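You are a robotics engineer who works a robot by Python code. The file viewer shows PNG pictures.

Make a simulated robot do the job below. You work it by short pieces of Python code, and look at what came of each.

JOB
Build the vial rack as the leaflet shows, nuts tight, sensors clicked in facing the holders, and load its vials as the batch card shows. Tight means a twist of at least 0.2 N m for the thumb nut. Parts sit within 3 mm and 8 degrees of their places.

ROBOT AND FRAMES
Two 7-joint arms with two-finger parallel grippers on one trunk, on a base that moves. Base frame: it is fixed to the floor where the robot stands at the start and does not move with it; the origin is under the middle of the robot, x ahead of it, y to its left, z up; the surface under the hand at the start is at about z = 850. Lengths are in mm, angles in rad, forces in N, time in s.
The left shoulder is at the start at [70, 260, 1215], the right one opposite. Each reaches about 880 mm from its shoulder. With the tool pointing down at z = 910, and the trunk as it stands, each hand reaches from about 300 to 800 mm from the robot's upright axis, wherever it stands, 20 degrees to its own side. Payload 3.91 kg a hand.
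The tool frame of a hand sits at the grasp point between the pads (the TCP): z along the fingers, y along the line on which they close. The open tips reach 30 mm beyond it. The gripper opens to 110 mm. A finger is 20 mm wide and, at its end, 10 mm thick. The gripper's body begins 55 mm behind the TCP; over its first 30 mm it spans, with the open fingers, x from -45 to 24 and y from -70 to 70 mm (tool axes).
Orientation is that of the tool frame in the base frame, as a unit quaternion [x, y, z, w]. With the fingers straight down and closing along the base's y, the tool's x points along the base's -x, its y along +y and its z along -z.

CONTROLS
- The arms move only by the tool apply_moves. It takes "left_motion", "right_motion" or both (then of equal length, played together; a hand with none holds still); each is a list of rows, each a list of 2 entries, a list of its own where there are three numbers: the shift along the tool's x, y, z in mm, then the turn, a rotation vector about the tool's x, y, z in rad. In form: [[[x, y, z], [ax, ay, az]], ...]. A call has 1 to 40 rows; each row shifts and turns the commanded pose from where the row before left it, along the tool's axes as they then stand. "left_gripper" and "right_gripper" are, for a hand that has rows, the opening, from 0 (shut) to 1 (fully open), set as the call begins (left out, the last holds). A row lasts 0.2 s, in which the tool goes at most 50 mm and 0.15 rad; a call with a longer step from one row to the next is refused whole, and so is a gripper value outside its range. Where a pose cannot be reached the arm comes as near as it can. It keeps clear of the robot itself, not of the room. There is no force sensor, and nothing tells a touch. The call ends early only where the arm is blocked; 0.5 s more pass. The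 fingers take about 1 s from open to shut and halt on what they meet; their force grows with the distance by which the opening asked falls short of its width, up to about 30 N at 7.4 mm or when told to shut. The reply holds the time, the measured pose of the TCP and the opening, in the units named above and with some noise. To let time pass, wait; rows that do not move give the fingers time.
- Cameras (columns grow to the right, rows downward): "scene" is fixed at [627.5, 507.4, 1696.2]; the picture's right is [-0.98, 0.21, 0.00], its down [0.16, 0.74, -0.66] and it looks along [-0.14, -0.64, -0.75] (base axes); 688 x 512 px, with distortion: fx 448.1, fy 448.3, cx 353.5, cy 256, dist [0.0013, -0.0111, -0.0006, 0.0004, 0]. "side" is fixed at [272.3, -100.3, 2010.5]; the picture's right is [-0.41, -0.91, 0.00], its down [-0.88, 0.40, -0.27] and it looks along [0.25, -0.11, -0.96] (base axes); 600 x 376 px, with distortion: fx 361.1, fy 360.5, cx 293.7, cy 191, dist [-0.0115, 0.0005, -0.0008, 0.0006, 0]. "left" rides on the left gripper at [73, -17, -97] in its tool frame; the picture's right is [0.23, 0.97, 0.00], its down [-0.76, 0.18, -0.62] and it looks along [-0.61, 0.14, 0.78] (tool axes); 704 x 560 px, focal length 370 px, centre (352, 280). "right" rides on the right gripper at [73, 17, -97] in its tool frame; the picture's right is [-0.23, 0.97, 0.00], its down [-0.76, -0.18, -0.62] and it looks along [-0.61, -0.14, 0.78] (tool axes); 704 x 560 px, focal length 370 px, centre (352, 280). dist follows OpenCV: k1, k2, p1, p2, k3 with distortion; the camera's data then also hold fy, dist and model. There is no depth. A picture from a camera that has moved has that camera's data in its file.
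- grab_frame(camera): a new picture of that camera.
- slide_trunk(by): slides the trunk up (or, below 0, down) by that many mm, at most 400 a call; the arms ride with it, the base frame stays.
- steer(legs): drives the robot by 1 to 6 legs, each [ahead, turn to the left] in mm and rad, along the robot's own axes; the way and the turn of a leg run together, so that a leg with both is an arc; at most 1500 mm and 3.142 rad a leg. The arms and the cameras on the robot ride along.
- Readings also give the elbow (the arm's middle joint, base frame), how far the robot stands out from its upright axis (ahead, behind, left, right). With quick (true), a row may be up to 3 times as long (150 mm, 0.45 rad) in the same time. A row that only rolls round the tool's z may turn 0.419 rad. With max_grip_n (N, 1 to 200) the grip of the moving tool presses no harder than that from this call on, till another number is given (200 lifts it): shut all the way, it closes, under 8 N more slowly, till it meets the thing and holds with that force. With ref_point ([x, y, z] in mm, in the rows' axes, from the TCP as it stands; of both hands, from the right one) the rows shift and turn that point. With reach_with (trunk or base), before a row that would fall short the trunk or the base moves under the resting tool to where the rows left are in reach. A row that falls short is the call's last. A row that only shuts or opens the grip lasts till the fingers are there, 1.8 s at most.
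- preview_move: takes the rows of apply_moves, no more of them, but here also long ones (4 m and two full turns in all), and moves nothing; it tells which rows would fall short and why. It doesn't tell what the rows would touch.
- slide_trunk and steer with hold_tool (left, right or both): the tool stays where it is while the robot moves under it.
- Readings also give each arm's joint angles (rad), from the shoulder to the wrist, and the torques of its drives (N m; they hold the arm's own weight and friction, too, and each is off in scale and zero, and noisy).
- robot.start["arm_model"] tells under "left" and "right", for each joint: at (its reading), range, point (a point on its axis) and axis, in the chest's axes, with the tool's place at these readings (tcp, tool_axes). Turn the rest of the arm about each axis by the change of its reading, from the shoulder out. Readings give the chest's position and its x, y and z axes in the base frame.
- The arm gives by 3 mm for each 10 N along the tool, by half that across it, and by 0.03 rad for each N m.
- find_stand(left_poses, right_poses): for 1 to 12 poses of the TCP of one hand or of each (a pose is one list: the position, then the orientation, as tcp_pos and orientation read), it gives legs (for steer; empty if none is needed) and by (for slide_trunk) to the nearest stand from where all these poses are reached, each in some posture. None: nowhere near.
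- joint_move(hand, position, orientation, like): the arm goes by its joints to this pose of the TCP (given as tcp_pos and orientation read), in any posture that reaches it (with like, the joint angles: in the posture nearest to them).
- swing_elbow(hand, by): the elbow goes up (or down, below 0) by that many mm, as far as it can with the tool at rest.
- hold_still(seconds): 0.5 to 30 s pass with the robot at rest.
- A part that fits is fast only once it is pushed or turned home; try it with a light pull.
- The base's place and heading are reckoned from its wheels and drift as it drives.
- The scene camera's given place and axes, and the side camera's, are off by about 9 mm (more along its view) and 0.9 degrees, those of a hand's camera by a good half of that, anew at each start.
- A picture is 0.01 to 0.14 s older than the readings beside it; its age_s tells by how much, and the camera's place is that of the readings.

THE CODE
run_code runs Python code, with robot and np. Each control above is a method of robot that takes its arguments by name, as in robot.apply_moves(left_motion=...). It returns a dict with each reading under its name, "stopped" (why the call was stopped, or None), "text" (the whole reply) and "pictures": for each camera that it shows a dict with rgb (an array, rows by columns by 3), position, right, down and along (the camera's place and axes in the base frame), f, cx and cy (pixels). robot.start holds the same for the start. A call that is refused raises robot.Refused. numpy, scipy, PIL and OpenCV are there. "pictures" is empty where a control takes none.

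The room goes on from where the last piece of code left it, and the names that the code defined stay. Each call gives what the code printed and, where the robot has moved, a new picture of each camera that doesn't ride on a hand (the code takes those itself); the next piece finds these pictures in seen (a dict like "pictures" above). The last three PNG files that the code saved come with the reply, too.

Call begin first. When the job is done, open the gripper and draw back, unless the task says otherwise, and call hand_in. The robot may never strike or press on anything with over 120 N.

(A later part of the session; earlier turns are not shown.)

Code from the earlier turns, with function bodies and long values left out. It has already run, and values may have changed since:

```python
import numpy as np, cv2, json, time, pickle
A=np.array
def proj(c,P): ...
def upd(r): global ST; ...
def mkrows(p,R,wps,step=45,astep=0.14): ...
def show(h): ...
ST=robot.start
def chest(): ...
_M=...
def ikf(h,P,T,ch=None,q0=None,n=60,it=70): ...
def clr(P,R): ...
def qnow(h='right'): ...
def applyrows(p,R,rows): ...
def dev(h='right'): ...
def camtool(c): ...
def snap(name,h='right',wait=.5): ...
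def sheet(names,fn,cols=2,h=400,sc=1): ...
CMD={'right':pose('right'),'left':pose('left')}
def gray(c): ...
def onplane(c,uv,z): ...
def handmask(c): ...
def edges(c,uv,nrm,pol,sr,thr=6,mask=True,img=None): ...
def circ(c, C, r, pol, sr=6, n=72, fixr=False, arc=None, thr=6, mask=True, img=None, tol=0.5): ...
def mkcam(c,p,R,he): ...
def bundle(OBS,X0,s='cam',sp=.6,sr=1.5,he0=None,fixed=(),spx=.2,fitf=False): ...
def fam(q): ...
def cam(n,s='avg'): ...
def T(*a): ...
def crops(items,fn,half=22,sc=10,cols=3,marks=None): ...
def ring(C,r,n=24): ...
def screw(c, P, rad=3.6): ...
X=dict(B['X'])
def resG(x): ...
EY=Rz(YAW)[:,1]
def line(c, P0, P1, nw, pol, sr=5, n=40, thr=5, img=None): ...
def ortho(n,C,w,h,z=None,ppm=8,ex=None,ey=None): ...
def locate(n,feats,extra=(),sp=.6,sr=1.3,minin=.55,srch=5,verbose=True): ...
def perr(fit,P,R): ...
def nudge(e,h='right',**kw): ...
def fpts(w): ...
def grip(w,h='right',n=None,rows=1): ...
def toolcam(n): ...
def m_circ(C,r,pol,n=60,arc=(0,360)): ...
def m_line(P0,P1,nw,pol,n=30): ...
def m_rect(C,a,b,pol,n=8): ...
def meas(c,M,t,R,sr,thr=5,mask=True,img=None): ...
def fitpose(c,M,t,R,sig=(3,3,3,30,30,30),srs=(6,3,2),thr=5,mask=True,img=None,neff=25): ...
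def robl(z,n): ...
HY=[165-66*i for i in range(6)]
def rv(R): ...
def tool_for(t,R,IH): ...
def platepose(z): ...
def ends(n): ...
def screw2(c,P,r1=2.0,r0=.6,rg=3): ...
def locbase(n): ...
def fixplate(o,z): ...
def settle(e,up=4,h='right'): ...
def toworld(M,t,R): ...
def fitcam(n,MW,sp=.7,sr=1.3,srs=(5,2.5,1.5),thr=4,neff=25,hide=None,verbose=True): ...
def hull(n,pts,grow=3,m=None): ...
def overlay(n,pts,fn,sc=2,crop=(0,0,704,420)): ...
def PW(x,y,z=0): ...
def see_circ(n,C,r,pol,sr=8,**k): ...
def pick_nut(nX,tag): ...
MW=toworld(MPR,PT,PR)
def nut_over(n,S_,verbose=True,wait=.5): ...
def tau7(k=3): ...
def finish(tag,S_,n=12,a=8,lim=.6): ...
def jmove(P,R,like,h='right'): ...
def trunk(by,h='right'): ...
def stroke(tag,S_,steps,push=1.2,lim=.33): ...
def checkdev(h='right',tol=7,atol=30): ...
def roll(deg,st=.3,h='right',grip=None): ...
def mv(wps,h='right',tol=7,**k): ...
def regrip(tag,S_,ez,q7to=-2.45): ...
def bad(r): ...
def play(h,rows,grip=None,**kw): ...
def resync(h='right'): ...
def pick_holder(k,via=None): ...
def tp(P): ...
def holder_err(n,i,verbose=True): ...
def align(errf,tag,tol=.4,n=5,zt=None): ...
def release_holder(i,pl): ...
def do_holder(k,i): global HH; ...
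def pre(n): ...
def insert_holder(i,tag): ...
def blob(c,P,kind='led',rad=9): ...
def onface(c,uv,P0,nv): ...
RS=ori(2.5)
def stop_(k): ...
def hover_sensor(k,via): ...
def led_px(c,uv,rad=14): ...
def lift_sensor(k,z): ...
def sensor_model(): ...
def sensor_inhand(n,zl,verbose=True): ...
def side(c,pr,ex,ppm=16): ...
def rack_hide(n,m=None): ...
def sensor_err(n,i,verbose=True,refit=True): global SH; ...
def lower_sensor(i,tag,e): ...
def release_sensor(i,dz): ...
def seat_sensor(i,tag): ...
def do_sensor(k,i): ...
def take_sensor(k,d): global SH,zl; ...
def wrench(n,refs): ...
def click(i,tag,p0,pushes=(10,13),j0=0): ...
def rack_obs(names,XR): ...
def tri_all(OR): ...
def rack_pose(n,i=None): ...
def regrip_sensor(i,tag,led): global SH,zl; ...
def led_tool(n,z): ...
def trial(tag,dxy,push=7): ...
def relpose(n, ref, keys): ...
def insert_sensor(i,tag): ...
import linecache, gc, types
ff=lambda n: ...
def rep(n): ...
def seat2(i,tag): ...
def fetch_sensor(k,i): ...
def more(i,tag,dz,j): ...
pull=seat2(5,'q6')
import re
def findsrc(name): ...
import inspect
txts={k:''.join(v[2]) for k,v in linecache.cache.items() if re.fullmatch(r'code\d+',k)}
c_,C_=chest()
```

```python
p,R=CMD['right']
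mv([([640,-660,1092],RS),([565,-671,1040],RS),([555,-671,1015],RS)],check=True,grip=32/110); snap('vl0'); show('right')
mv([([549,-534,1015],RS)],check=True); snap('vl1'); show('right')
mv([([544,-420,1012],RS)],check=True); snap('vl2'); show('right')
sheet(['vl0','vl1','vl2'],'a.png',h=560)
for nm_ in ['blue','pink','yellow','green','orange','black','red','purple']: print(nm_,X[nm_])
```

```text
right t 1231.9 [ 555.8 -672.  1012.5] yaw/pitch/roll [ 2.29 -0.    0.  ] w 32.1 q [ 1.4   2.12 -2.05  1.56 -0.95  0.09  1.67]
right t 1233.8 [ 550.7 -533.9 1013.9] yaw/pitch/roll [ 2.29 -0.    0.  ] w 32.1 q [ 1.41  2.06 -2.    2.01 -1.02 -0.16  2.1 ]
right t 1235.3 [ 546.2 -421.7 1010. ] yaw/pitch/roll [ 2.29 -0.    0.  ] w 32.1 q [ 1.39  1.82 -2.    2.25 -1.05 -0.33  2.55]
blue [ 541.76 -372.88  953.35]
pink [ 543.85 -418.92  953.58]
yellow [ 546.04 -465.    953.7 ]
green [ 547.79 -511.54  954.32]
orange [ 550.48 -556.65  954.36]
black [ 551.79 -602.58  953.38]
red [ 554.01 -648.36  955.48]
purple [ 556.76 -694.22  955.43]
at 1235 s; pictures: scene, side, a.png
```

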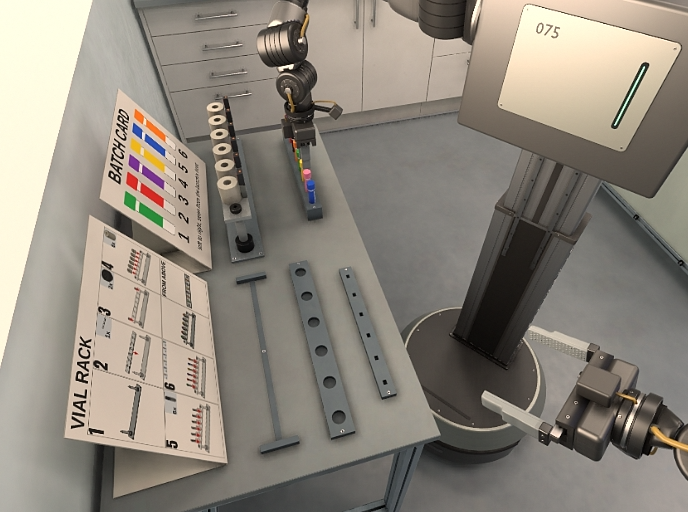

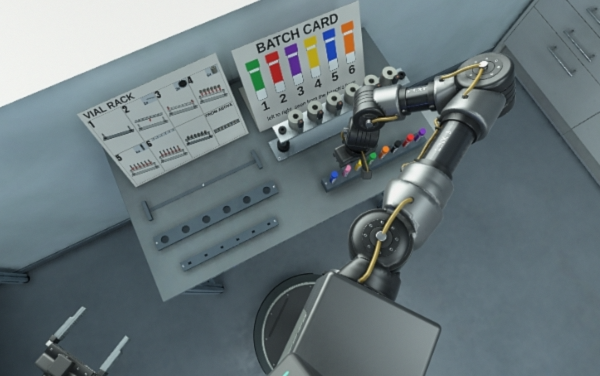

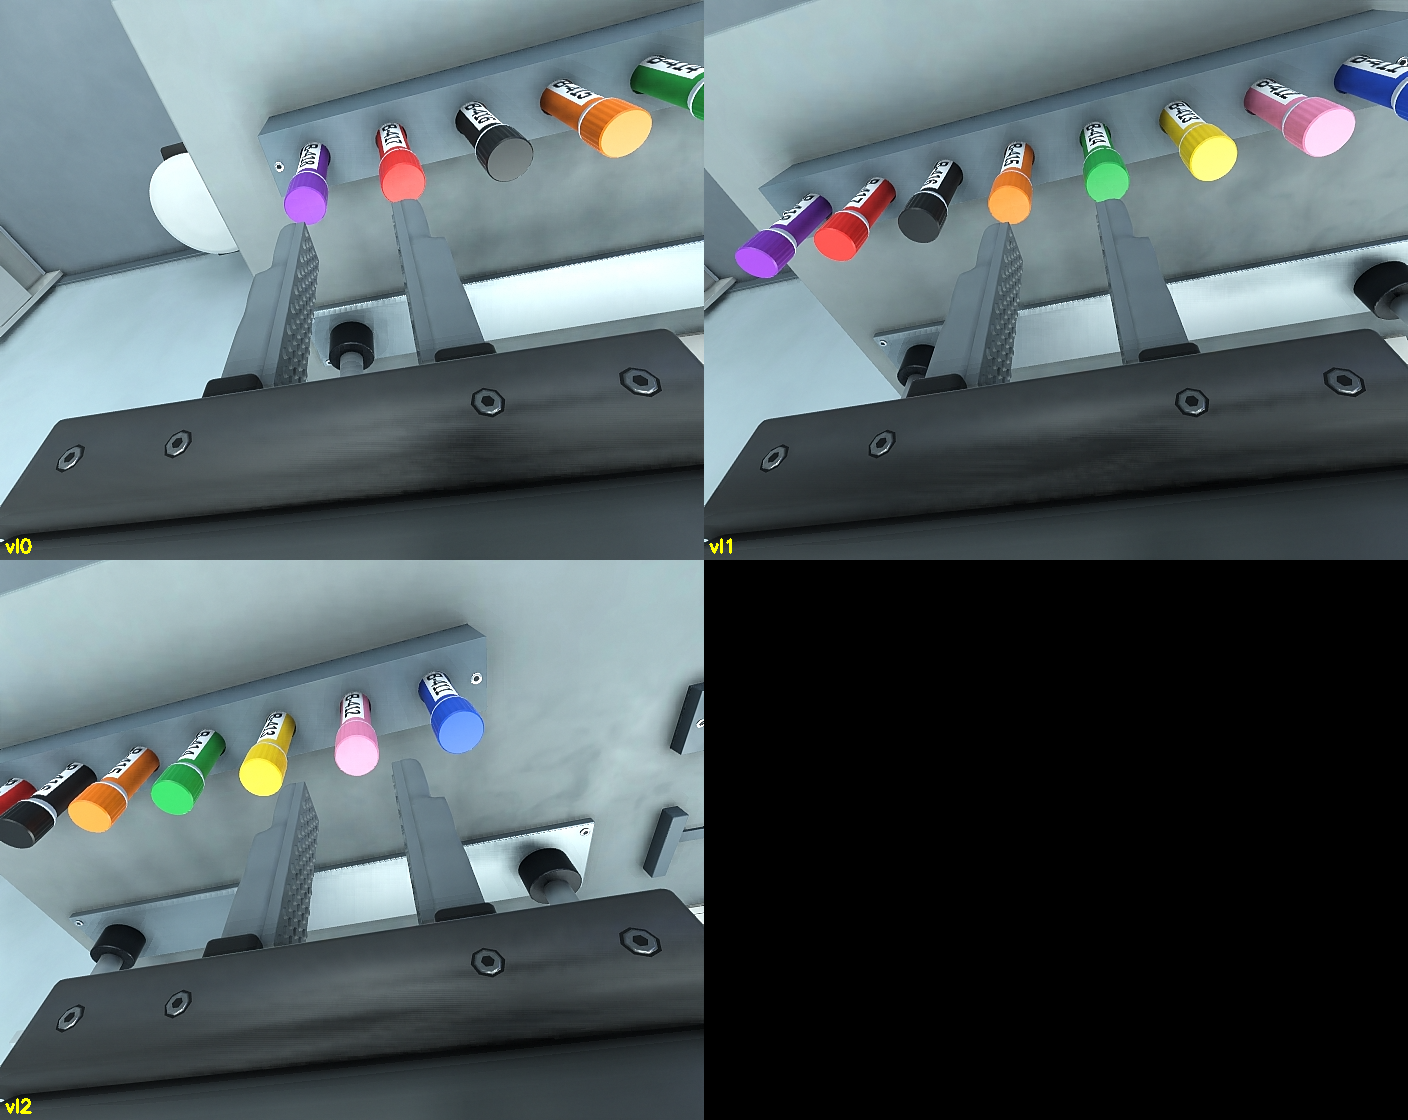

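```python
VN=['blue','pink','yellow','green','orange','black','red','purple']
OB=[]
def capcirc(c,C,r=10,sr=5):
    best=None
    for ch in (None,0,1,2):
      for pol in (1,-1):
        img=None if ch is None else cv2.GaussianBlur(c['rgb'][:,:,ch].astype(np.float32),(0,0),.6)
        try: o=circ(c,C,r,pol,sr,img=img,thr=4)
        except Exception as ex: o=None
        if o is not None and (best is None or o[2]>best[2]): best=o
    return best
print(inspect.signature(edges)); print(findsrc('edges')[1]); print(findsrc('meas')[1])
for n in ('vl0','vl1','vl2'):
    for k in VN:
        uv=proj(cam(n),X[k])
        if 30<uv[0]<675 and 30<uv[1]<330:
            o=capcirc(cam(n),X[k])
            if o: print(n,k,o[0].round(2),round(o[1],2),round(o[2],2),round(o[3],2))
k='orange'; C=X[k].copy(); C[2]=953.6
pts=np.vstack([ring(C,10),ring(C-[0,0,17],10),ring(C-[0,0,62.5],8.5)])
crops([('vl0',C-[0,0,25]),('vl2',C-[0,0,25])],'a.png',half=65,sc=6,cols=2,marks=pts)
```

```text
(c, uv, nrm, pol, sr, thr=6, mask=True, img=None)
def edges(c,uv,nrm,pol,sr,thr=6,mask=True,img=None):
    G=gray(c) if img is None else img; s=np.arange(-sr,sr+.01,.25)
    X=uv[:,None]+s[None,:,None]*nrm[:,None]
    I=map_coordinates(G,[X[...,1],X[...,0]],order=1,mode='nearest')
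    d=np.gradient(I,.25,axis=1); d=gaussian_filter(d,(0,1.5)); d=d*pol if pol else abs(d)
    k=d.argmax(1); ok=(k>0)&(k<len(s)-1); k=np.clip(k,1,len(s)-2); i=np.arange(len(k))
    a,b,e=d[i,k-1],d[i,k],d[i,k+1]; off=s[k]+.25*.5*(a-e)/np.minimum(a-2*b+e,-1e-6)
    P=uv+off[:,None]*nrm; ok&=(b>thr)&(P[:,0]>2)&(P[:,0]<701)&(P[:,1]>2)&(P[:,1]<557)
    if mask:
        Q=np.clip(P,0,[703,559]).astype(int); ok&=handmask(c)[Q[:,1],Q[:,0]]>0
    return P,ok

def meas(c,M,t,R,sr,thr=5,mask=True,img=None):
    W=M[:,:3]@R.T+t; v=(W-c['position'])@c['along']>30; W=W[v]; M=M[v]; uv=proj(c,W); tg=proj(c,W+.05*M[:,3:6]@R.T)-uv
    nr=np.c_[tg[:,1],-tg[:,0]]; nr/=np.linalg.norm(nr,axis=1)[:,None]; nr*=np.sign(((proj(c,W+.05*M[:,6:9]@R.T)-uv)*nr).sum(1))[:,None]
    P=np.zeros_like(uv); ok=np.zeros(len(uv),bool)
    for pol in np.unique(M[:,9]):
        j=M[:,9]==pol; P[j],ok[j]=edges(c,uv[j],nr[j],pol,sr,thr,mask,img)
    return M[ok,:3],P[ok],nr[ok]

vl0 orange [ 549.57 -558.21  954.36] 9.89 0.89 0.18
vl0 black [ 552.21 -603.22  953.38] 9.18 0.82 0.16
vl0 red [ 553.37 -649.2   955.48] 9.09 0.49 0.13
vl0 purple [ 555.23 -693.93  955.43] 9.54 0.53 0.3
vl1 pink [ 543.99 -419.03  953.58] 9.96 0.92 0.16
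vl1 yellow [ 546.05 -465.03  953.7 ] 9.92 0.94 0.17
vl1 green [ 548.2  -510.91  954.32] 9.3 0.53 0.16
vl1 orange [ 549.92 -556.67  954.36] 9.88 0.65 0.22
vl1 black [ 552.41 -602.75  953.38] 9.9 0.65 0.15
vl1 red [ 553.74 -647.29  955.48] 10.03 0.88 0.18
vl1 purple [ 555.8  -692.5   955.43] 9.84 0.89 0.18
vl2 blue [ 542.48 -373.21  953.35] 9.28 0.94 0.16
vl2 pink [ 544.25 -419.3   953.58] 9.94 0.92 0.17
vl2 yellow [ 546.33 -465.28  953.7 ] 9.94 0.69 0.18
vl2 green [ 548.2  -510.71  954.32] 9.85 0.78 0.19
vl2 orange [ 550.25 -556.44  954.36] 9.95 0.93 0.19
at 1235 s; pictures: a.png
```

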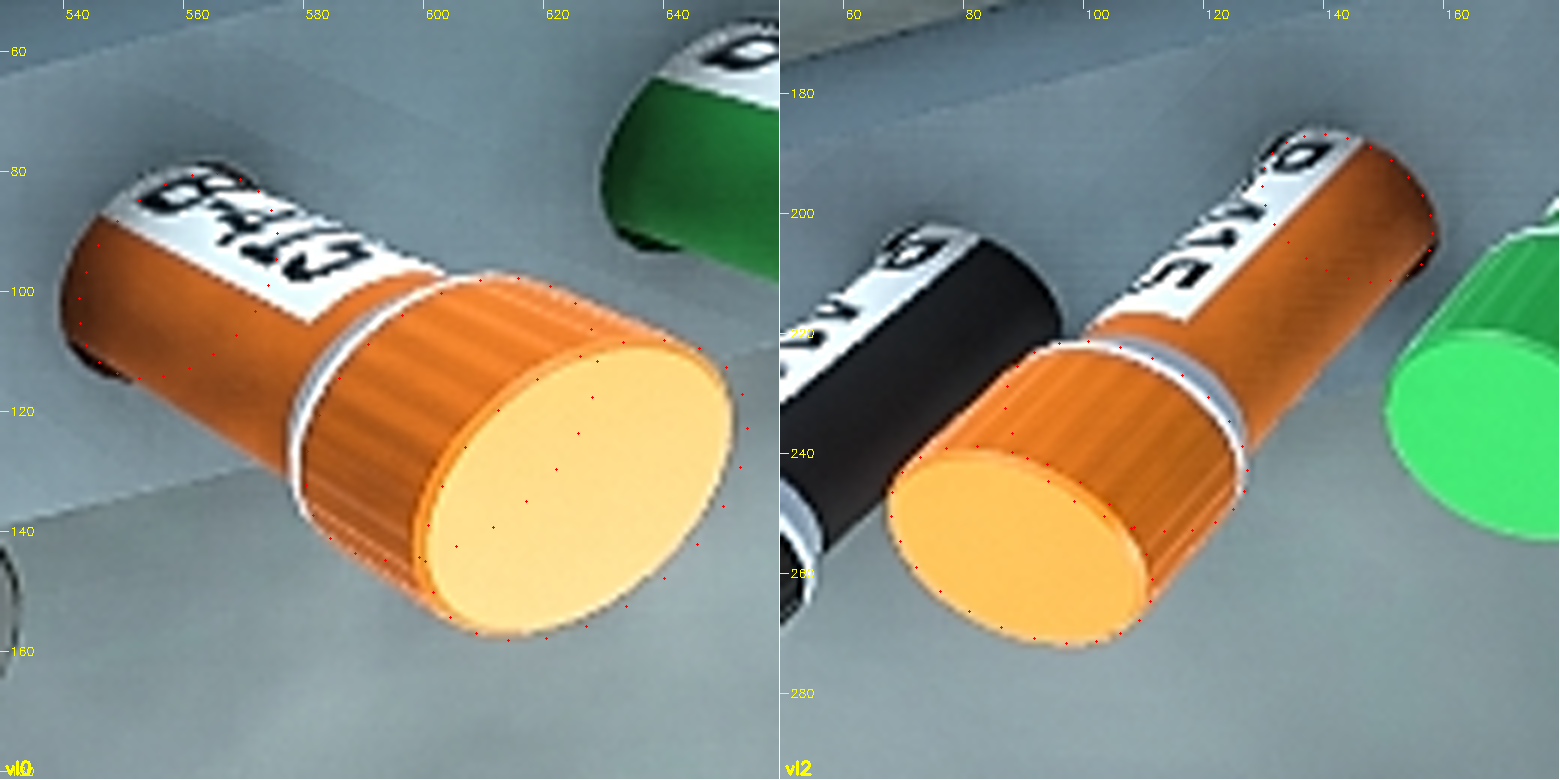

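```python
c_,C_=chest(); q0=qnow()
np.set_printoptions(legacy='1.25')
for dz in (0,60,120,180):
    print('--- dz',dz)
    ch=(c_+[0,0,dz],C_)
    for nm_,P in [('h1',[*PW(7,HY[0],0)[:2],1175]),('h2',[*PW(7,HY[1],0)[:2],1175]),('h3',[*PW(7,HY[2],0)[:2],1175]),('h6',[*PW(7,HY[5],0)[:2],1175]),('h1lo',[*PW(7,HY[0],0)[:2],1060]),('h6lo',[*PW(7,HY[5],0)[:2],1060]),('blue',[542,-373,965]),('bluehi',[542,-373,1030]),('purple',[556,-694,965])]:
        o=ikf('right',P,RS,ch=ch,q0=q0)[0]; print(nm_,o[0].round(2),o[1],o[2])
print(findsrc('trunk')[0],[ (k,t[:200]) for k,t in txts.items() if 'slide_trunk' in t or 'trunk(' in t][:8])
print(robot.start['text'][:1500])
```

```text
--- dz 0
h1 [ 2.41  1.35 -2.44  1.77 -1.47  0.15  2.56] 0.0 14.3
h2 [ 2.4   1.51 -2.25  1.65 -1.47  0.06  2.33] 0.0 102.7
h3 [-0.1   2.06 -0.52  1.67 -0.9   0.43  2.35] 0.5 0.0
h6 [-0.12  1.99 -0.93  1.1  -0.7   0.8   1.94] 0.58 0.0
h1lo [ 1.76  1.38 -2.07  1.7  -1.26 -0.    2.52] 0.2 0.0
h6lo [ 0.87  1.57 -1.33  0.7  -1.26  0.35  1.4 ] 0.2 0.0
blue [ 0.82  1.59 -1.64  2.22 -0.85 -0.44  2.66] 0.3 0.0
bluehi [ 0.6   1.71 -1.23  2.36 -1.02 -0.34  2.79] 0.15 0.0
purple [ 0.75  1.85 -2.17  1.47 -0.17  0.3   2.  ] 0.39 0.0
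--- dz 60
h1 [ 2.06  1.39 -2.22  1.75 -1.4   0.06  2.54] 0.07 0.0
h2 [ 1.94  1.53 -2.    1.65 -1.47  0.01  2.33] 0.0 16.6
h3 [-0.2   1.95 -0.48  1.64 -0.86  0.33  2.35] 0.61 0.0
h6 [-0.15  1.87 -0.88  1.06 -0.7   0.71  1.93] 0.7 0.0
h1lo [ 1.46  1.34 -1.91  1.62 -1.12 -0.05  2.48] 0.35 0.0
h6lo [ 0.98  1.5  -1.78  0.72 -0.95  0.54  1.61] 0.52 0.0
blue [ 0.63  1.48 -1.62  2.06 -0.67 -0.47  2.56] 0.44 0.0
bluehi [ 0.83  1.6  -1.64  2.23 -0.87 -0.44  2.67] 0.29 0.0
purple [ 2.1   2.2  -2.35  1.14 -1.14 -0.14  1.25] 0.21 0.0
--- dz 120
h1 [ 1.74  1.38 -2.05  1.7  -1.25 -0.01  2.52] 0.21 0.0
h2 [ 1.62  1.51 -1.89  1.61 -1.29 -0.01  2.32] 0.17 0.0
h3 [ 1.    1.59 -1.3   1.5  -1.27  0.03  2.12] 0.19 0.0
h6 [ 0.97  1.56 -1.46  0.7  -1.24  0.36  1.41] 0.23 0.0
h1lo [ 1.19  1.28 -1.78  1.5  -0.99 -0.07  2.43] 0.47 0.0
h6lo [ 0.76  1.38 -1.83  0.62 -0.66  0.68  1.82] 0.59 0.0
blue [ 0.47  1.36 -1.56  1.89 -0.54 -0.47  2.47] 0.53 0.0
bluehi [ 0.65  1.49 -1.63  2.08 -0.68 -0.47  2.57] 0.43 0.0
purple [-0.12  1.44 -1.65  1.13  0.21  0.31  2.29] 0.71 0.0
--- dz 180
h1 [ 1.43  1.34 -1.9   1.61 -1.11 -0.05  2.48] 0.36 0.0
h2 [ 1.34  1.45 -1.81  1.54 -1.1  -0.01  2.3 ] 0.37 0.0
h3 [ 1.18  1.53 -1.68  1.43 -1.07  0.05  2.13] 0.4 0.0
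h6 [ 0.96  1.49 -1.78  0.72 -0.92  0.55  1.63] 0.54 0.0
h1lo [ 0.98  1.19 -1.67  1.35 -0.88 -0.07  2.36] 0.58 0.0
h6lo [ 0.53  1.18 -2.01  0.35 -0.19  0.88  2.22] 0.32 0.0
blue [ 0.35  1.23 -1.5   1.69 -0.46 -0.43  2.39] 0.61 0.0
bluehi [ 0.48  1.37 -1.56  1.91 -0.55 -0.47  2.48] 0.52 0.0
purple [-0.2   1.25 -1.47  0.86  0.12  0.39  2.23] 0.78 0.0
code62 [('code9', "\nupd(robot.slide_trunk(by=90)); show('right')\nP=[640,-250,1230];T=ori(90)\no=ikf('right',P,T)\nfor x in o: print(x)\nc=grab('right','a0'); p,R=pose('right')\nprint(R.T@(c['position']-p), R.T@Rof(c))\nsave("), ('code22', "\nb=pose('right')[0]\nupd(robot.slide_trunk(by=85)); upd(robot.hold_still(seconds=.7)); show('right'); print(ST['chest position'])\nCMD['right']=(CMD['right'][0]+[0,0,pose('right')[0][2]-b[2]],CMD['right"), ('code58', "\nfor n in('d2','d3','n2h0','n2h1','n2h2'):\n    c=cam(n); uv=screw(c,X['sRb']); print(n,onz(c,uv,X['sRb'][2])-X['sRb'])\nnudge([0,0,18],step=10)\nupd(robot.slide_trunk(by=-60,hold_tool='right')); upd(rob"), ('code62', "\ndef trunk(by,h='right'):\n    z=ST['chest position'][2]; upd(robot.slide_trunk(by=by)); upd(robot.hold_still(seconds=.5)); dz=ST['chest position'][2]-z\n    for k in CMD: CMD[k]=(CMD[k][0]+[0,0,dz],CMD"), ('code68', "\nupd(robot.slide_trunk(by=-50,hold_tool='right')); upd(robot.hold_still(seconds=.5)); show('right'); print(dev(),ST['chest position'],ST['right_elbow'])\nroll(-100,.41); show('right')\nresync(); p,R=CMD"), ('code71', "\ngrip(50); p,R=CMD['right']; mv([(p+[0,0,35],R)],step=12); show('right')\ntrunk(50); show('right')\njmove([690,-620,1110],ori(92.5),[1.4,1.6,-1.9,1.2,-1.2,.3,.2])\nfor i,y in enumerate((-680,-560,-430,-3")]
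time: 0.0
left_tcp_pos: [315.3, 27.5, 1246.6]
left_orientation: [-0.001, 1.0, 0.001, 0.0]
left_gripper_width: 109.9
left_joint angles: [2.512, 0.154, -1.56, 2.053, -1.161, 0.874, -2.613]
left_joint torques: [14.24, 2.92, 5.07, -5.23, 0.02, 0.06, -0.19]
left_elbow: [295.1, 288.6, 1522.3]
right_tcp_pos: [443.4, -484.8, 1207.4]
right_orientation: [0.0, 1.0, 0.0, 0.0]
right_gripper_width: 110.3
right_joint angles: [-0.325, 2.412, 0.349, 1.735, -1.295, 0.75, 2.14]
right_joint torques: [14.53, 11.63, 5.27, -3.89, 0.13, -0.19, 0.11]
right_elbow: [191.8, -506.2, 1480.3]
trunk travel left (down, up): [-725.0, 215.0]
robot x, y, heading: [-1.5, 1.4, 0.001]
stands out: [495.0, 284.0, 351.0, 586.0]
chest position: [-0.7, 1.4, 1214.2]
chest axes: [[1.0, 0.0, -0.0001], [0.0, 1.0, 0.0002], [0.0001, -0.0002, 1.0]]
at 1235 s; pictures: none, as the robot has not moved
```

```python
for dz in (0,33):
    print('--- dz',dz)
    ch=(c_+[0,0,dz],C_)
    for nm_,P in [('h1',[*PW(7,HY[0],0)[:2],1175]),('h2',[*PW(7,HY[1],0)[:2],1175]),('h1lo',[*PW(7,HY[0],0)[:2],1060]),('h2lo',[*PW(7,HY[1],0)[:2],1060]),('green',[548,-511,965]),('greenhi',[548,-511,1040])]:
        for o in ikf('right',P,RS,ch=ch)[:3]: print(nm_,o[0].round(2),o[1],o[2],'elbow',o[3].round(0))
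print(ST['right_elbow'],qnow())
```

```text
--- dz 0
h1 [-0.41  2.07 -0.    1.83 -1.01  0.32  2.67] 0.33 0.0 elbow [ 571. -470. 1545.]
h1 [ 1.95  0.2   1.83  1.82  1.16  0.28 -2.95] 0.05 0.0 elbow [ 613. -140. 1520.]
h2 [-0.23  2.06 -0.29  1.77 -0.95  0.36  2.51] 0.49 0.0 elbow [ 548. -496. 1552.]
h2 [2.51 0.6  2.34 1.82 0.12 0.48 2.89] 0.11 0.0 elbow [ 579. -332. 1623.]
h1lo [-0.83  1.98  0.17  1.76 -0.84  0.15  2.66] 0.32 0.0 elbow [ 605. -459. 1476.]
h1lo [ 1.76  1.38 -2.07  1.7  -1.26 -0.    2.52] 0.2 0.0 elbow [ 590. -498. 1398.]
h1lo [ 1.68  0.24  1.96  1.72  1.15  0.05 -2.88] 0.13 0.0 elbow [ 635. -140. 1421.]
h2lo [-0.61  1.87 -0.05  1.69 -0.88  0.17  2.48] 0.52 0.0 elbow [ 580. -500. 1467.]
h2lo [ 1.58  1.51 -1.83  1.62 -1.32 -0.01  2.32] 0.15 0.0 elbow [ 561. -534. 1386.]
h2lo [ 1.07  1.51 -1.28  1.61 -1.37 -0.04  2.3 ] 0.1 0.0 elbow [ 559. -536. 1376.]
green [ 0.74  1.83 -1.83  1.99 -0.49 -0.18  2.24] 0.52 0.0 elbow [ 479. -598. 1438.]
green [ 0.08  1.82 -1.39  2.   -0.26 -0.17  2.3 ] 0.51 0.0 elbow [ 519. -566. 1458.]
green [ 2.45  1.22  2.2   2.    0.09 -0.16  2.4 ] 0.37 0.0 elbow [ 576. -506. 1465.]
greenhi [ 0.72  2.   -1.62  2.13 -0.68 -0.11  2.27] 0.39 0.0 elbow [ 440. -608. 1491.]
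greenhi [ 2.13  0.89  2.02  2.13  0.63 -0.11  2.47] 0.38 0.0 elbow [ 627. -398. 1496.]
greenhi [ 0.1   2.02 -1.37  2.13 -0.29 -0.09  2.33] 0.38 0.0 elbow [ 500. -555. 1532.]
--- dz 33
h1 [-0.51  2.02  0.05  1.82 -0.99  0.26  2.67] 0.33 0.0 elbow [ 581. -471. 1556.]
h1 [ 1.87  0.21  1.86  1.8   1.16  0.21 -2.94] 0.06 0.0 elbow [ 622. -139. 1526.]
h1 [ 2.21  1.38 -2.29  1.76 -1.46  0.09  2.55] 0.01 0.0 elbow [ 582. -506. 1466.]
h2 [-0.3   2.   -0.25  1.76 -0.93  0.3   2.51] 0.49 0.0 elbow [ 558. -499. 1562.]
h2 [2.43 0.63 2.38 1.81 0.14 0.42 2.9 ] 0.11 0.0 elbow [ 596. -332. 1633.]
h1lo [ 1.59  1.37 -1.98  1.66 -1.18 -0.03  2.5 ] 0.28 0.0 elbow [ 594. -492. 1416.]
h1lo [-0.96  2.01  0.17  1.72 -0.71  0.14  2.68] 0.19 0.0 elbow [ 616. -442. 1497.]
h1lo [ 1.6   0.25  1.99  1.67  1.14 -0.01 -2.84] 0.17 0.0 elbow [ 637. -141. 1425.]
h2lo [-0.79  1.88  0.04  1.65 -0.78  0.16  2.49] 0.36 0.0 elbow [ 590. -490. 1485.]
h2lo [ 1.42  1.49 -1.79  1.58 -1.21 -0.02  2.31] 0.26 0.0 elbow [ 566. -528. 1411.]
h2lo [ 1.56  0.39  1.94  1.58  1.21 -0.02 -2.91] 0.1 0.0 elbow [ 652. -195. 1411.]
green [ 0.62  1.74 -1.83  1.92 -0.37 -0.19  2.24] 0.59 0.0 elbow [ 501. -586. 1449.]
green [ 0.07  1.73 -1.4   1.93 -0.25 -0.18  2.29] 0.59 0.0 elbow [ 524. -567. 1458.]
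green [ 2.55  1.35  2.23  1.93 -0.05 -0.17  2.36] 0.34 0.0 elbow [ 557. -536. 1465.]
greenhi [ 1.19  1.97 -1.94  2.06 -0.86 -0.18  2.2 ] 0.45 0.0 elbow [ 418. -629. 1462.]
greenhi [ 0.6   1.92 -1.65  2.08 -0.53 -0.15  2.27] 0.44 0.0 elbow [ 468. -597. 1509.]
greenhi [ 2.23  1.02  2.13  2.08  0.41 -0.14  2.46] 0.43 0.0 elbow [ 610. -442. 1522.]
[465.1, -609.7, 1393.2] [ 1.39  1.82 -2.    2.25 -1.05 -0.33  2.55]
at 1235 s; pictures: none, as the robot has not moved
```

```python
VZ=953.6
for j,k in enumerate(VN): X[k]=np.r_[A([541.9,-373.0])+j*46*(-EY[:2]),VZ]
print([ (k,X[k][:2].round(1)) for k in VN])
C=X['green']; mv([([C[0],C[1],1035],RS)],check=True); show('right')
r=upd(robot.swing_elbow(hand='right',by=140)); upd(robot.hold_still(seconds=.5)); show('right'); print(ST['right_elbow'],dev())
def pv(wps):
    p,R=CMD['right']; rows=mkrows(p,R,wps,45,.14)
    r=robot.preview_move(right_motion=rows if len(rows)<=40 else mkrows(p,R,wps,150,.4)); print(r['text'][:700])
P1=PW(7,HY[0],0)
pv([([C[0],C[1],1060],RS),([620,-480,1175],RS),([P1[0]-70,P1[1],1175],RS),([P1[0],P1[1],1175],RS),([P1[0],P1[1],1060],RS)])
```

```text
[('blue', array([ 541.9, -373. ])), ('pink', array([ 544., -419.])), ('yellow', array([ 546.1, -464.9])), ('green', array([ 548.2, -510.9])), ('orange', array([ 550.2, -556.8])), ('black', array([ 552.3, -602.8])), ('red', array([ 554.4, -648.7])), ('purple', array([ 556.5, -694.7]))]
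right t 1236.4 [ 550.6 -511.5 1034.2] yaw/pitch/roll [ 2.29 -0.11  0.12] w 32.1 q [ 1.4   2.05 -1.9   2.1  -1.11 -0.16  2.21]
right t 1239.5 [ 550.3 -511.4 1033.6] yaw/pitch/roll [ 2.18 -0.11  0.  ] w 32.1 q [-0.07  2.02 -1.3   2.12 -0.18 -0.09  2.35]
[517.0, -539.7, 1532.5] [ 2.14 -0.54 -1.4  -0.04  2.   -5.64]
every row is in reach
at 1240 s; pictures: scene, side
```

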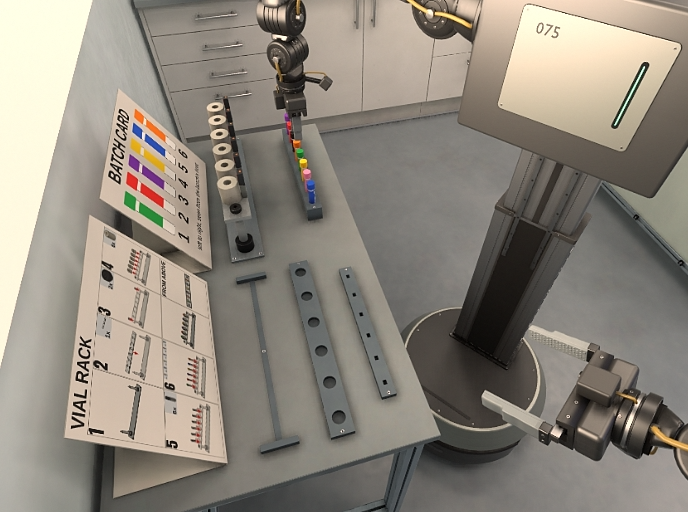

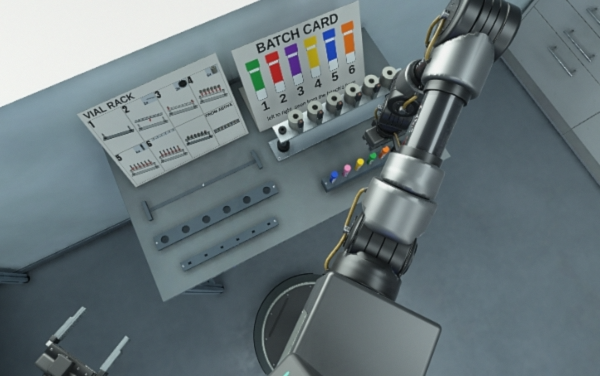

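```python
def cap_tool(n,k=None,z=None,guess=None,sr=6):
    p,R=cam(n)['tool']; tc=toolcam(n)
    g=R.T@(X[k]-p) if guess is None else A(guess,float).copy()
    if z is not None: g[2]=z
    best=None
    for ch in (None,0,1,2):
      img=None if ch is None else cv2.GaussianBlur(tc['rgb'][:,:,ch].astype(np.float32),(0,0),.6)
      for pol in (1,-1):
        try: o=circ(tc,g,9.7,pol,sr,img=img,thr=4)
        except Exception as ex: o=None
        if o is not None and 9<o[1]<10.3 and (best is None or o[2]>best[2]): best=o
    return best[0],best[1],best[2]
def hover_vial(k,via=[]):
    C=X[k]
    mv(via+[([C[0],C[1],1025],RS),([C[0]-1.5,C[1]+.7,1000],RS)],check=True,grip=33/110); n=k+'a'; snap(n)
    t,r,q=cap_tool(n,k,sr=8); print(k,'hover',t,round(r,2),round(q,2),dev(),qnow()); assert q>.45 and np.hypot(*t[:2])<6
    R=cam(n)['tool'][1]; nudge((R@t)+[0,0,13],step=10)
    for j in range(3):
        n=k+'b'; snap(n); t,r,q=cap_tool(n,k); print('down',t,round(r,2),round(q,2),dev())
        if abs(t[1])<.6 and abs(t[0])<.9 and abs(t[2]-13)<1.2: break
        nudge((R@t+[0,0,13])*.85)
    return t
t=hover_vial('green')
sheet(['greena','greenb'],'a.png')
```

```text
green hover [ 0.41  0.91 44.2 ] 9.35 0.86 [ 3.44 -1.84 -1.8  -0.04  2.   -5.64] [-0.08  1.92 -1.29  2.07 -0.18 -0.14  2.34]
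down [-0.38 -1.   13.1 ] 9.36 0.79 [ 2.16 -1.12 -2.3  -0.04  2.   -5.64]
down [-0.57  0.04 13.15] 9.36 0.83 [ 0.72  0.21 -2.32 -0.04  2.   -5.64]
at 1244 s; pictures: scene, side, a.png
```

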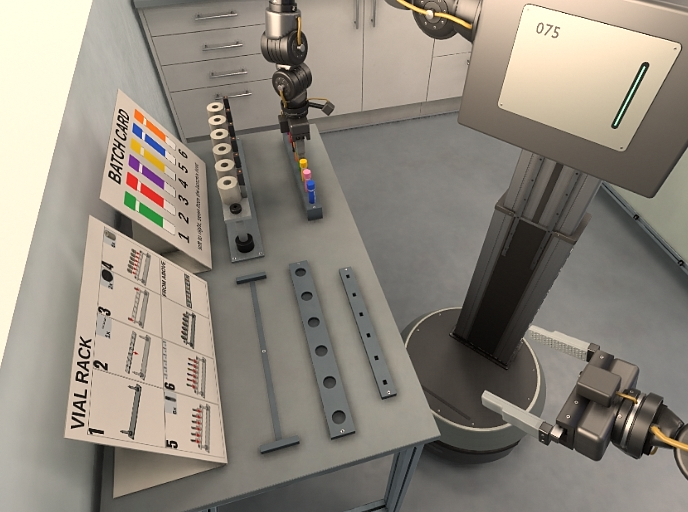

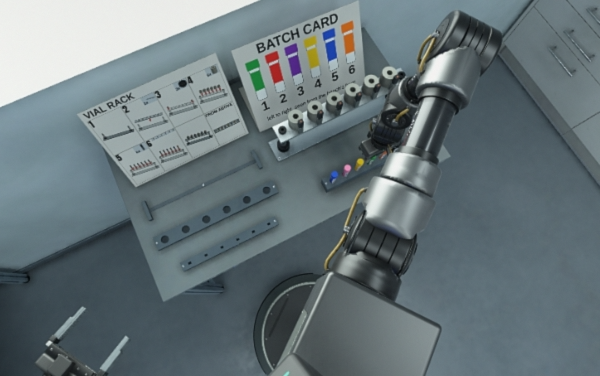

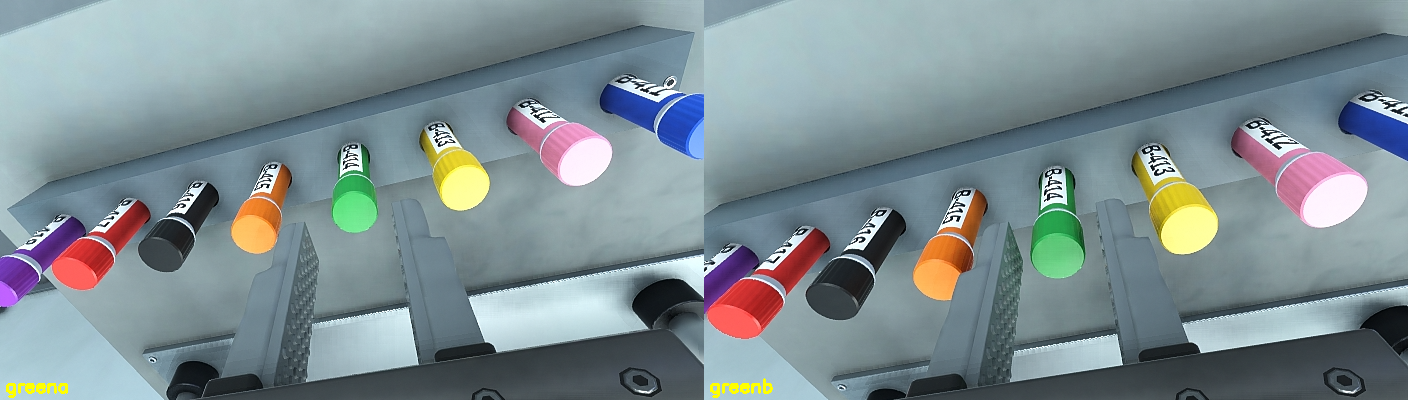

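```python
w=grip(0,n=20); snap('greenc'); print(w,cap_tool('greenc',guess=t),dev())
nudge([0,0,15],step=4); snap('greend'); print(cap_tool('greend',guess=t),dev(),ST['right_gripper_width'])
nudge([0,0,20],step=7); snap('greene'); print(cap_tool('greene',guess=t),dev())
nudge([0,0,25],step=8); snap('greenf'); print(cap_tool('greenf',guess=t),dev())
crops([(n,(353,190)) for n in('greenc','greend','greene','greenf')],'a.png',half=65,sc=5,cols=2)
```

```text
19.1 (array([ 1.26,  0.04, 13.15]), 9.861483977330298, 0.3888888888888889) [ 0.42 -1.49 -1.42 -2.04  1.96 -5.64]
(array([ 1.24,  0.04, 13.15]), 9.891732722192083, 0.375) [ 1.92 -0.09 -1.22 -2.04  1.96 -5.64] 19.1
(array([ 1.25,  0.04, 13.15]), 9.88285525345476, 0.3888888888888889) [ 2.92 -0.29 -2.12 -2.04  1.96 -5.64]
(array([ 1.24,  0.06, 13.15]), 9.893756003134534, 0.375) [ 2.02 -0.39 -0.22 -2.04  1.96 -5.64]
at 1250 s; pictures: scene, side, a.png
```

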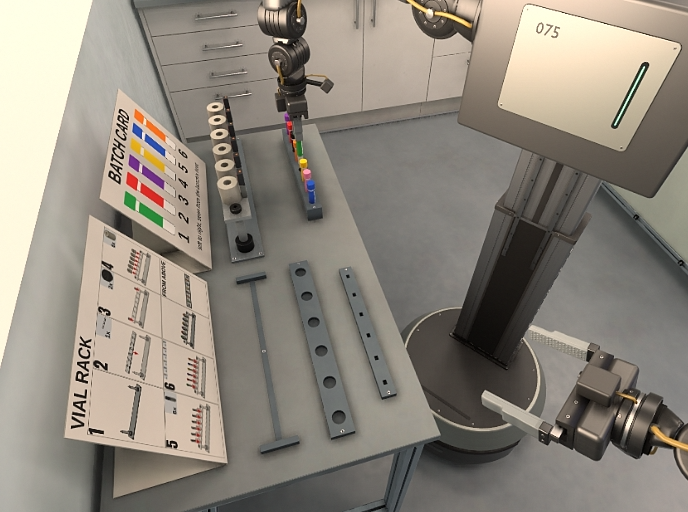

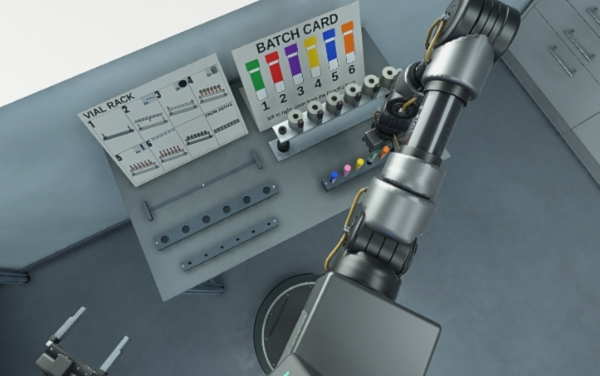

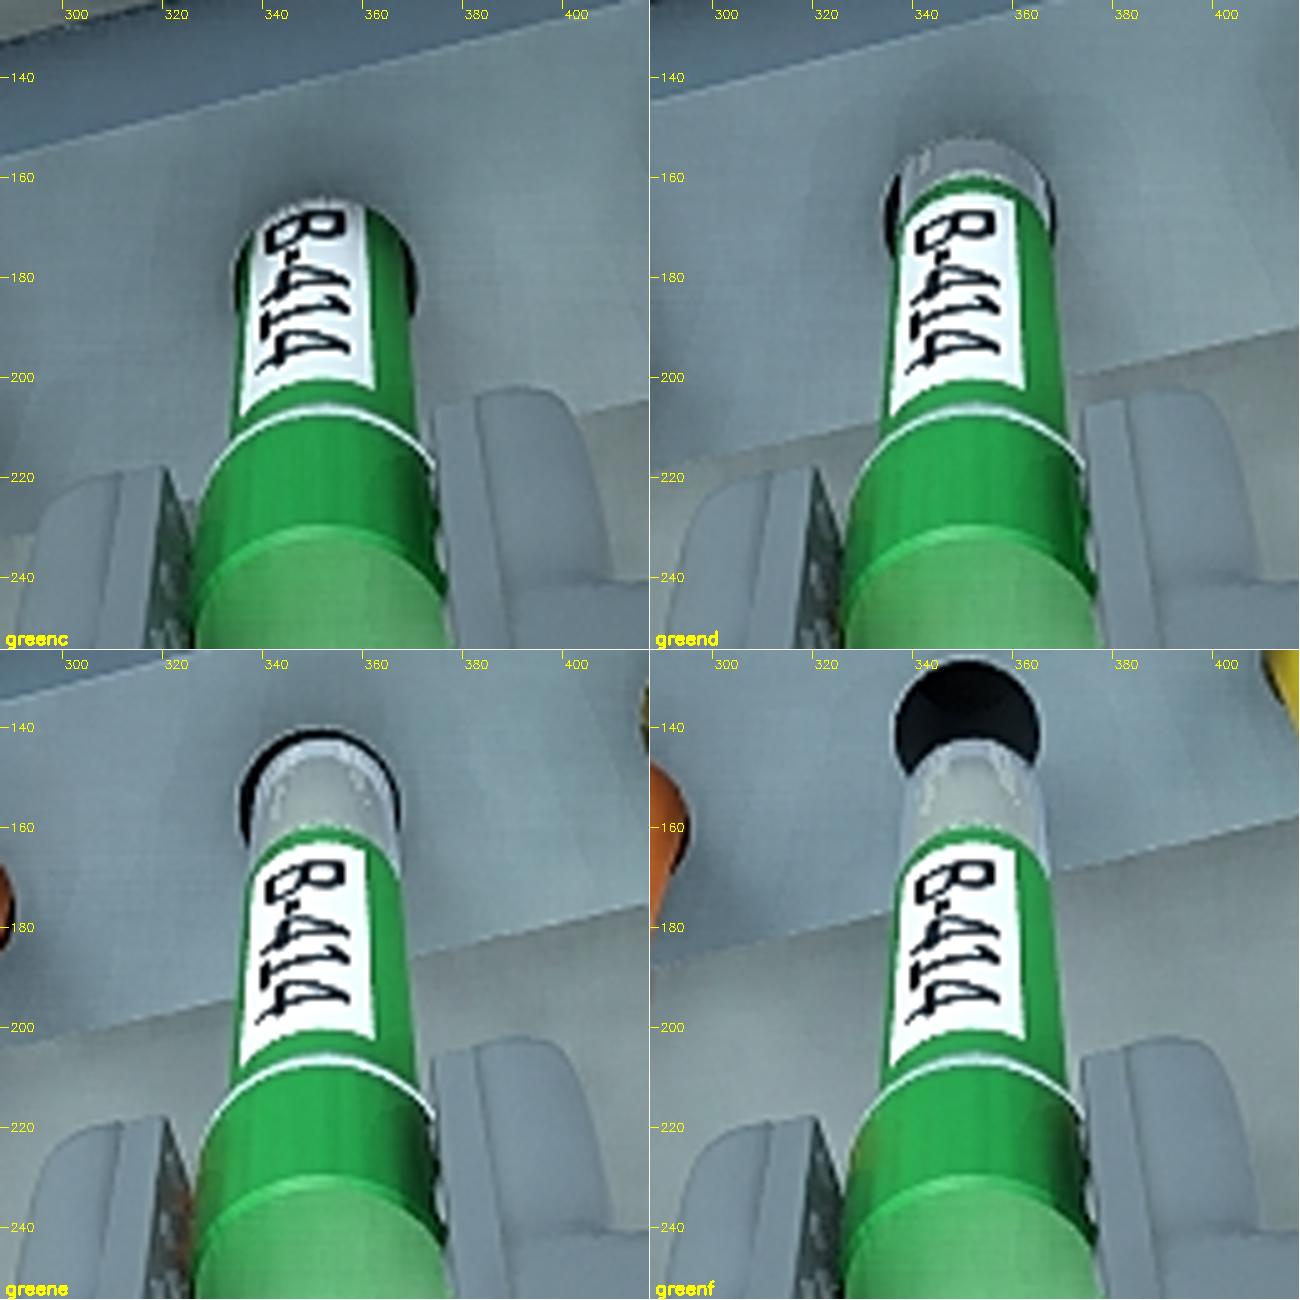

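```python
ZS=891.0
cf=cam('greenf'); o=circ(cf,[X['green'][0],X['green'][1],ZS],9,1,6,mask=False); print('hole',o[:4]); HOLE=o[0]
for n in('greenb','greenc','greend','greene','greenf'):
    c=cam(n); p,R=c['tool']; o=circ(c,HOLE,9,1,3,mask=False,fixr=False,thr=4)
    print(n,'tool z',p[2].round(2),'hole in tool',(R.T@(HOLE-p)).round(2), None if o is None else ((R.T@(o[0]-p)).round(2),round(o[1],2),round(o[2],2)))
tc=toolcam('greenf'); print(tc['position'])
# front line profile
def prof(n,x0=8.3,y0=-0.0):
    tc=toolcam(n); zs=np.arange(10,125,.25); d=tc['position'][:2]/np.linalg.norm(tc['position'][:2])
    uv=proj(tc,np.c_[np.full_like(zs,x0*d[0]),np.full_like(zs,x0*d[1]),zs]); return zs,uv
zs,uv=prof('greenf')
for z in (13,30,33,60,75.5,80,90,100,105,110,115): print(z,uv[np.argmin(abs(zs-z))].round(1))
crops([('greenb',(353,245)),('greenf',(353,245)),('greenf',(351,152)),('greene',(351,152))],'a.png',half=30,sc=11,cols=2)
```

```text
hole (array([ 548.27, -511.02,  891.  ]), 9.063830134084132, 0.6944444444444444, 0.13680883180363582)
greenb tool z 966.75 hole in tool [-1.12 -0.55 75.75] (array([-0.1 ,  0.2 , 75.75]), 9.17, 0.46)
greenc tool z 967.86 hole in tool [-0.47  0.92 76.86] (array([-0.  ,  0.27, 76.86]), 9.18, 0.43)
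greend tool z 982.25 hole in tool [ 0.19 -0.32 91.25] (array([ 0.48, -0.01, 91.25]), 9.21, 0.39)
greene tool z 1002.1 hole in tool [  0.25  -0.24 111.1 ] (array([  0.3 ,  -0.02, 111.1 ]), 9.17, 0.75)
greenf tool z 1028.39 hole in tool [  0.11  -0.32 137.39] (array([  0.11,  -0.32, 137.39]), 9.06, 0.69)
[ 74.49  16.69 -96.25]
13 [352.8 236.7]
30 [352.5 213.1]
33 [352.4 209.3]
60 [352.  180.6]
75.5 [351.8 167.2]
80 [351.8 163.6]
90 [351.7 156.2]
100 [351.6 149.4]
105 [351.6 146.2]
110 [351.5 143.1]
115 [351.5 140.1]
at 1250 s; pictures: a.png
```

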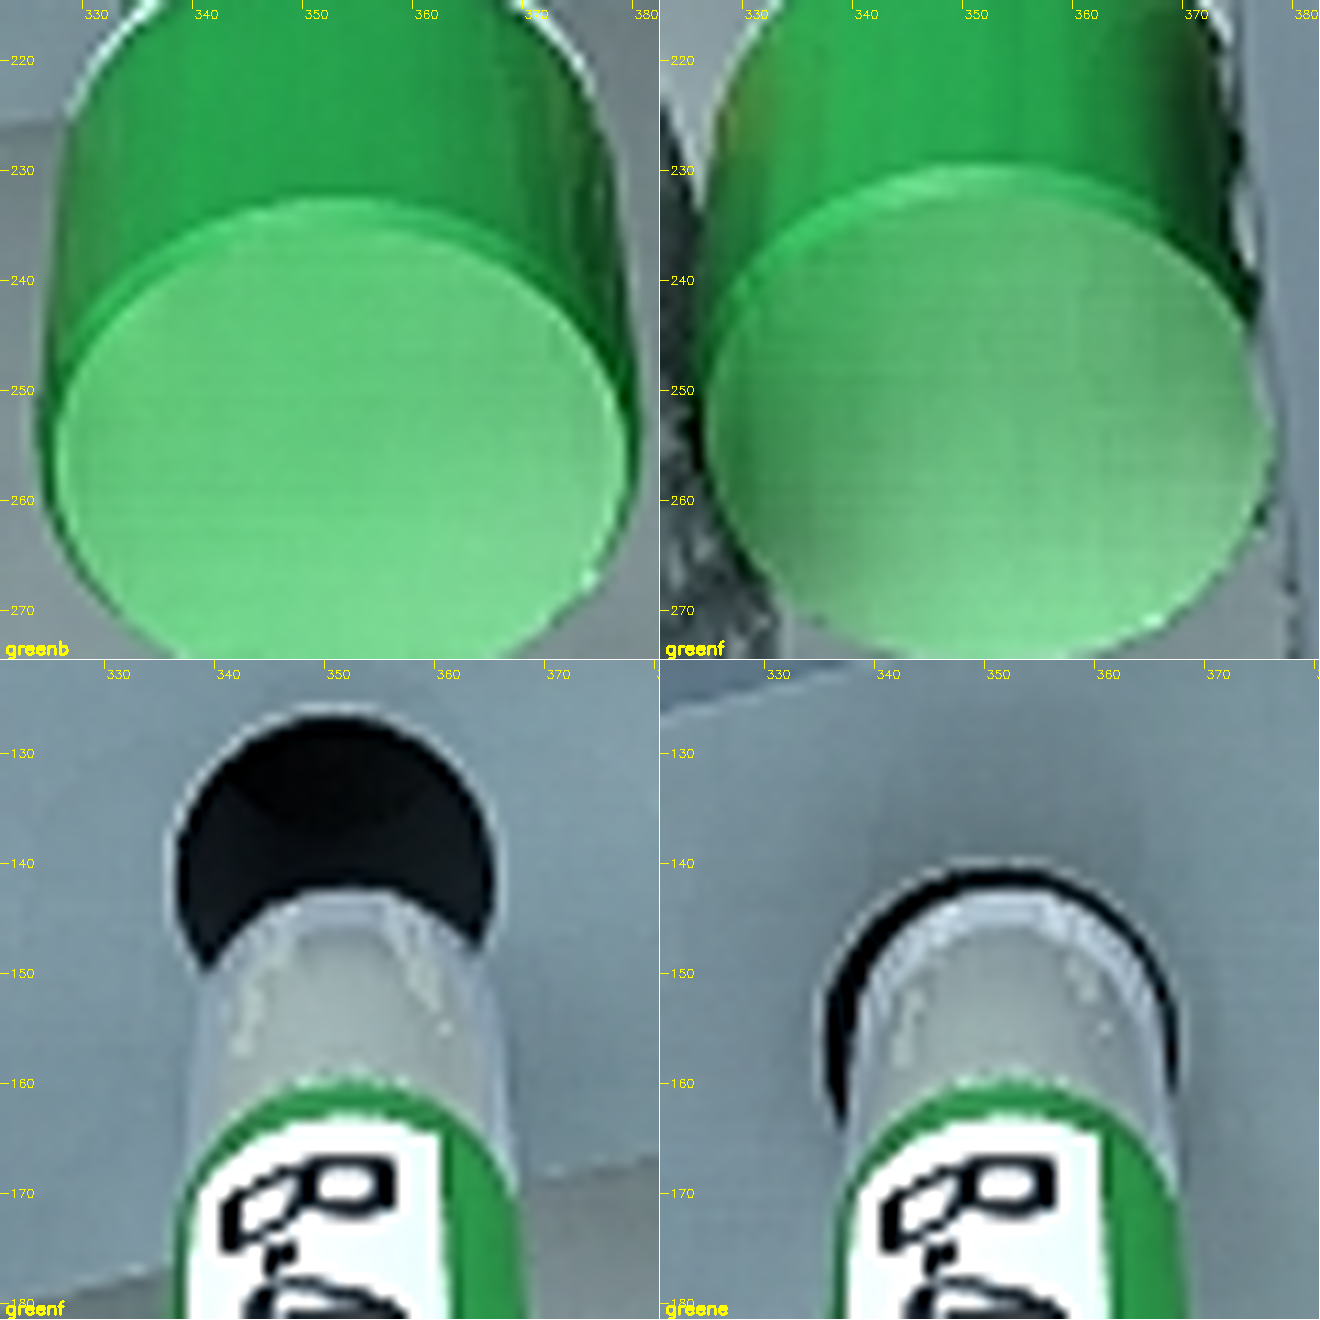

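```python
LV=97.2
def vial_inhand(k,nb,nf):
    zc=cam(nb)['tool'][0][2]-VZ
    tc=toolcam(nf); a0=np.degrees(np.arctan2(tc['position'][1],tc['position'][0]))
    o=circ(tc,[0.3,0,zc+LV],8.0,-1,4,n=40,arc=(a0-55,a0+55),fixr=True,mask=False)
    o2=circ(tc,[0.3,0,zc+LV],8.0,-1,4,n=40,arc=(a0-55,a0+55),fixr=False,mask=False)
    t=cap_tool(nf,guess=[0.3,0,zc])
    print(k,'cap',t[0].round(2),'bottom',o[0].round(2),round(o[2],2),'free r',o2[0].round(2),round(o2[1],2))
    return t[0],o[0]
VC,VB=vial_inhand('green','greenc','greenf')
ZH=49.2
def vial_hull(n,m=None):
    p,R=cam(n)['tool']; return hull(n,np.vstack([ring(VC,10.5),ring(VB,9)])@R.T+p,m=m)
VPLACED={}
def vial_err(n,i,verbose=True,bore=True):
    snap(n); hide=vial_hull(n,rack_hide(n))
    for j,zt in VPLACED.items(): hide=hull(n,np.vstack([ring(PW(7,HY[j],49),10),ring(PW(7,HY[j],zt),11)]),m=hide)
    p,R=fitcam(n,MW,hide=hide,verbose=False); B=PW(7,HY[i],ZH); e=p+R@VB-B; s=''
    if bore and e[2]>1:
        tc=toolcam(n); g=R.T@(B-p); a0=np.degrees(np.arctan2(tc['position'][1]-g[1],tc['position'][0]-g[0]))
        o=circ(tc,g,9.05,1,3.5,n=50,arc=(a0-75,a0+75),fixr=True,mask=False)
        if o is not None and o[2]>.5:
            e2=R@(VB-o[0]); s='bore %s q %.2f'%((e-e2)[:2].round(2),o[2]); BOFF[i]=(e-e2)*[1,1,0]
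    e=e-BOFF.get(i,0)
    t=cap_tool(n,guess=VC,sr=4)[0]
    if verbose: print(n,'e',e.round(2),s,'slip',(t-VC)[:2].round(2),'tilt',rv(R@RS.T).round(0),'pre',round(pre(n),2))
    return e
BOFF={}
def carry(i):
    p,R=CMD['right']; P=PW(7,HY[i],0)
    mv([([p[0],p[1],1085],RS),([620,(p[1]+P[1])/2,1175],RS),([P[0]-70,P[1],1178],RS),([P[0],P[1],1178],RS)],check=True); show('right')
carry(0)
e=vial_err('g1a',0); sheet(['g1a'],'a.png',cols=1)
```

```text
green cap [ 0.49 -0.11 14.26] bottom [  0.16   0.25 111.46] 0.98 free r [  0.44   0.29 111.46] 7.75
right t 1253.5 [ 738.7 -330.1 1175.6] yaw/pitch/roll [ 2.18 -0.12 -0.11] w 19.1 q [-0.45  2.27 -0.24  1.85 -0.66  0.4   2.77]
g1a e [ 2.61 -1.37 36.33] bore [0.22 0.67] q 1.00 slip [-0.44 -0.08] tilt [-2.  2. -4.] pre -2.73
at 1254 s; pictures: scene, side, a.png
```

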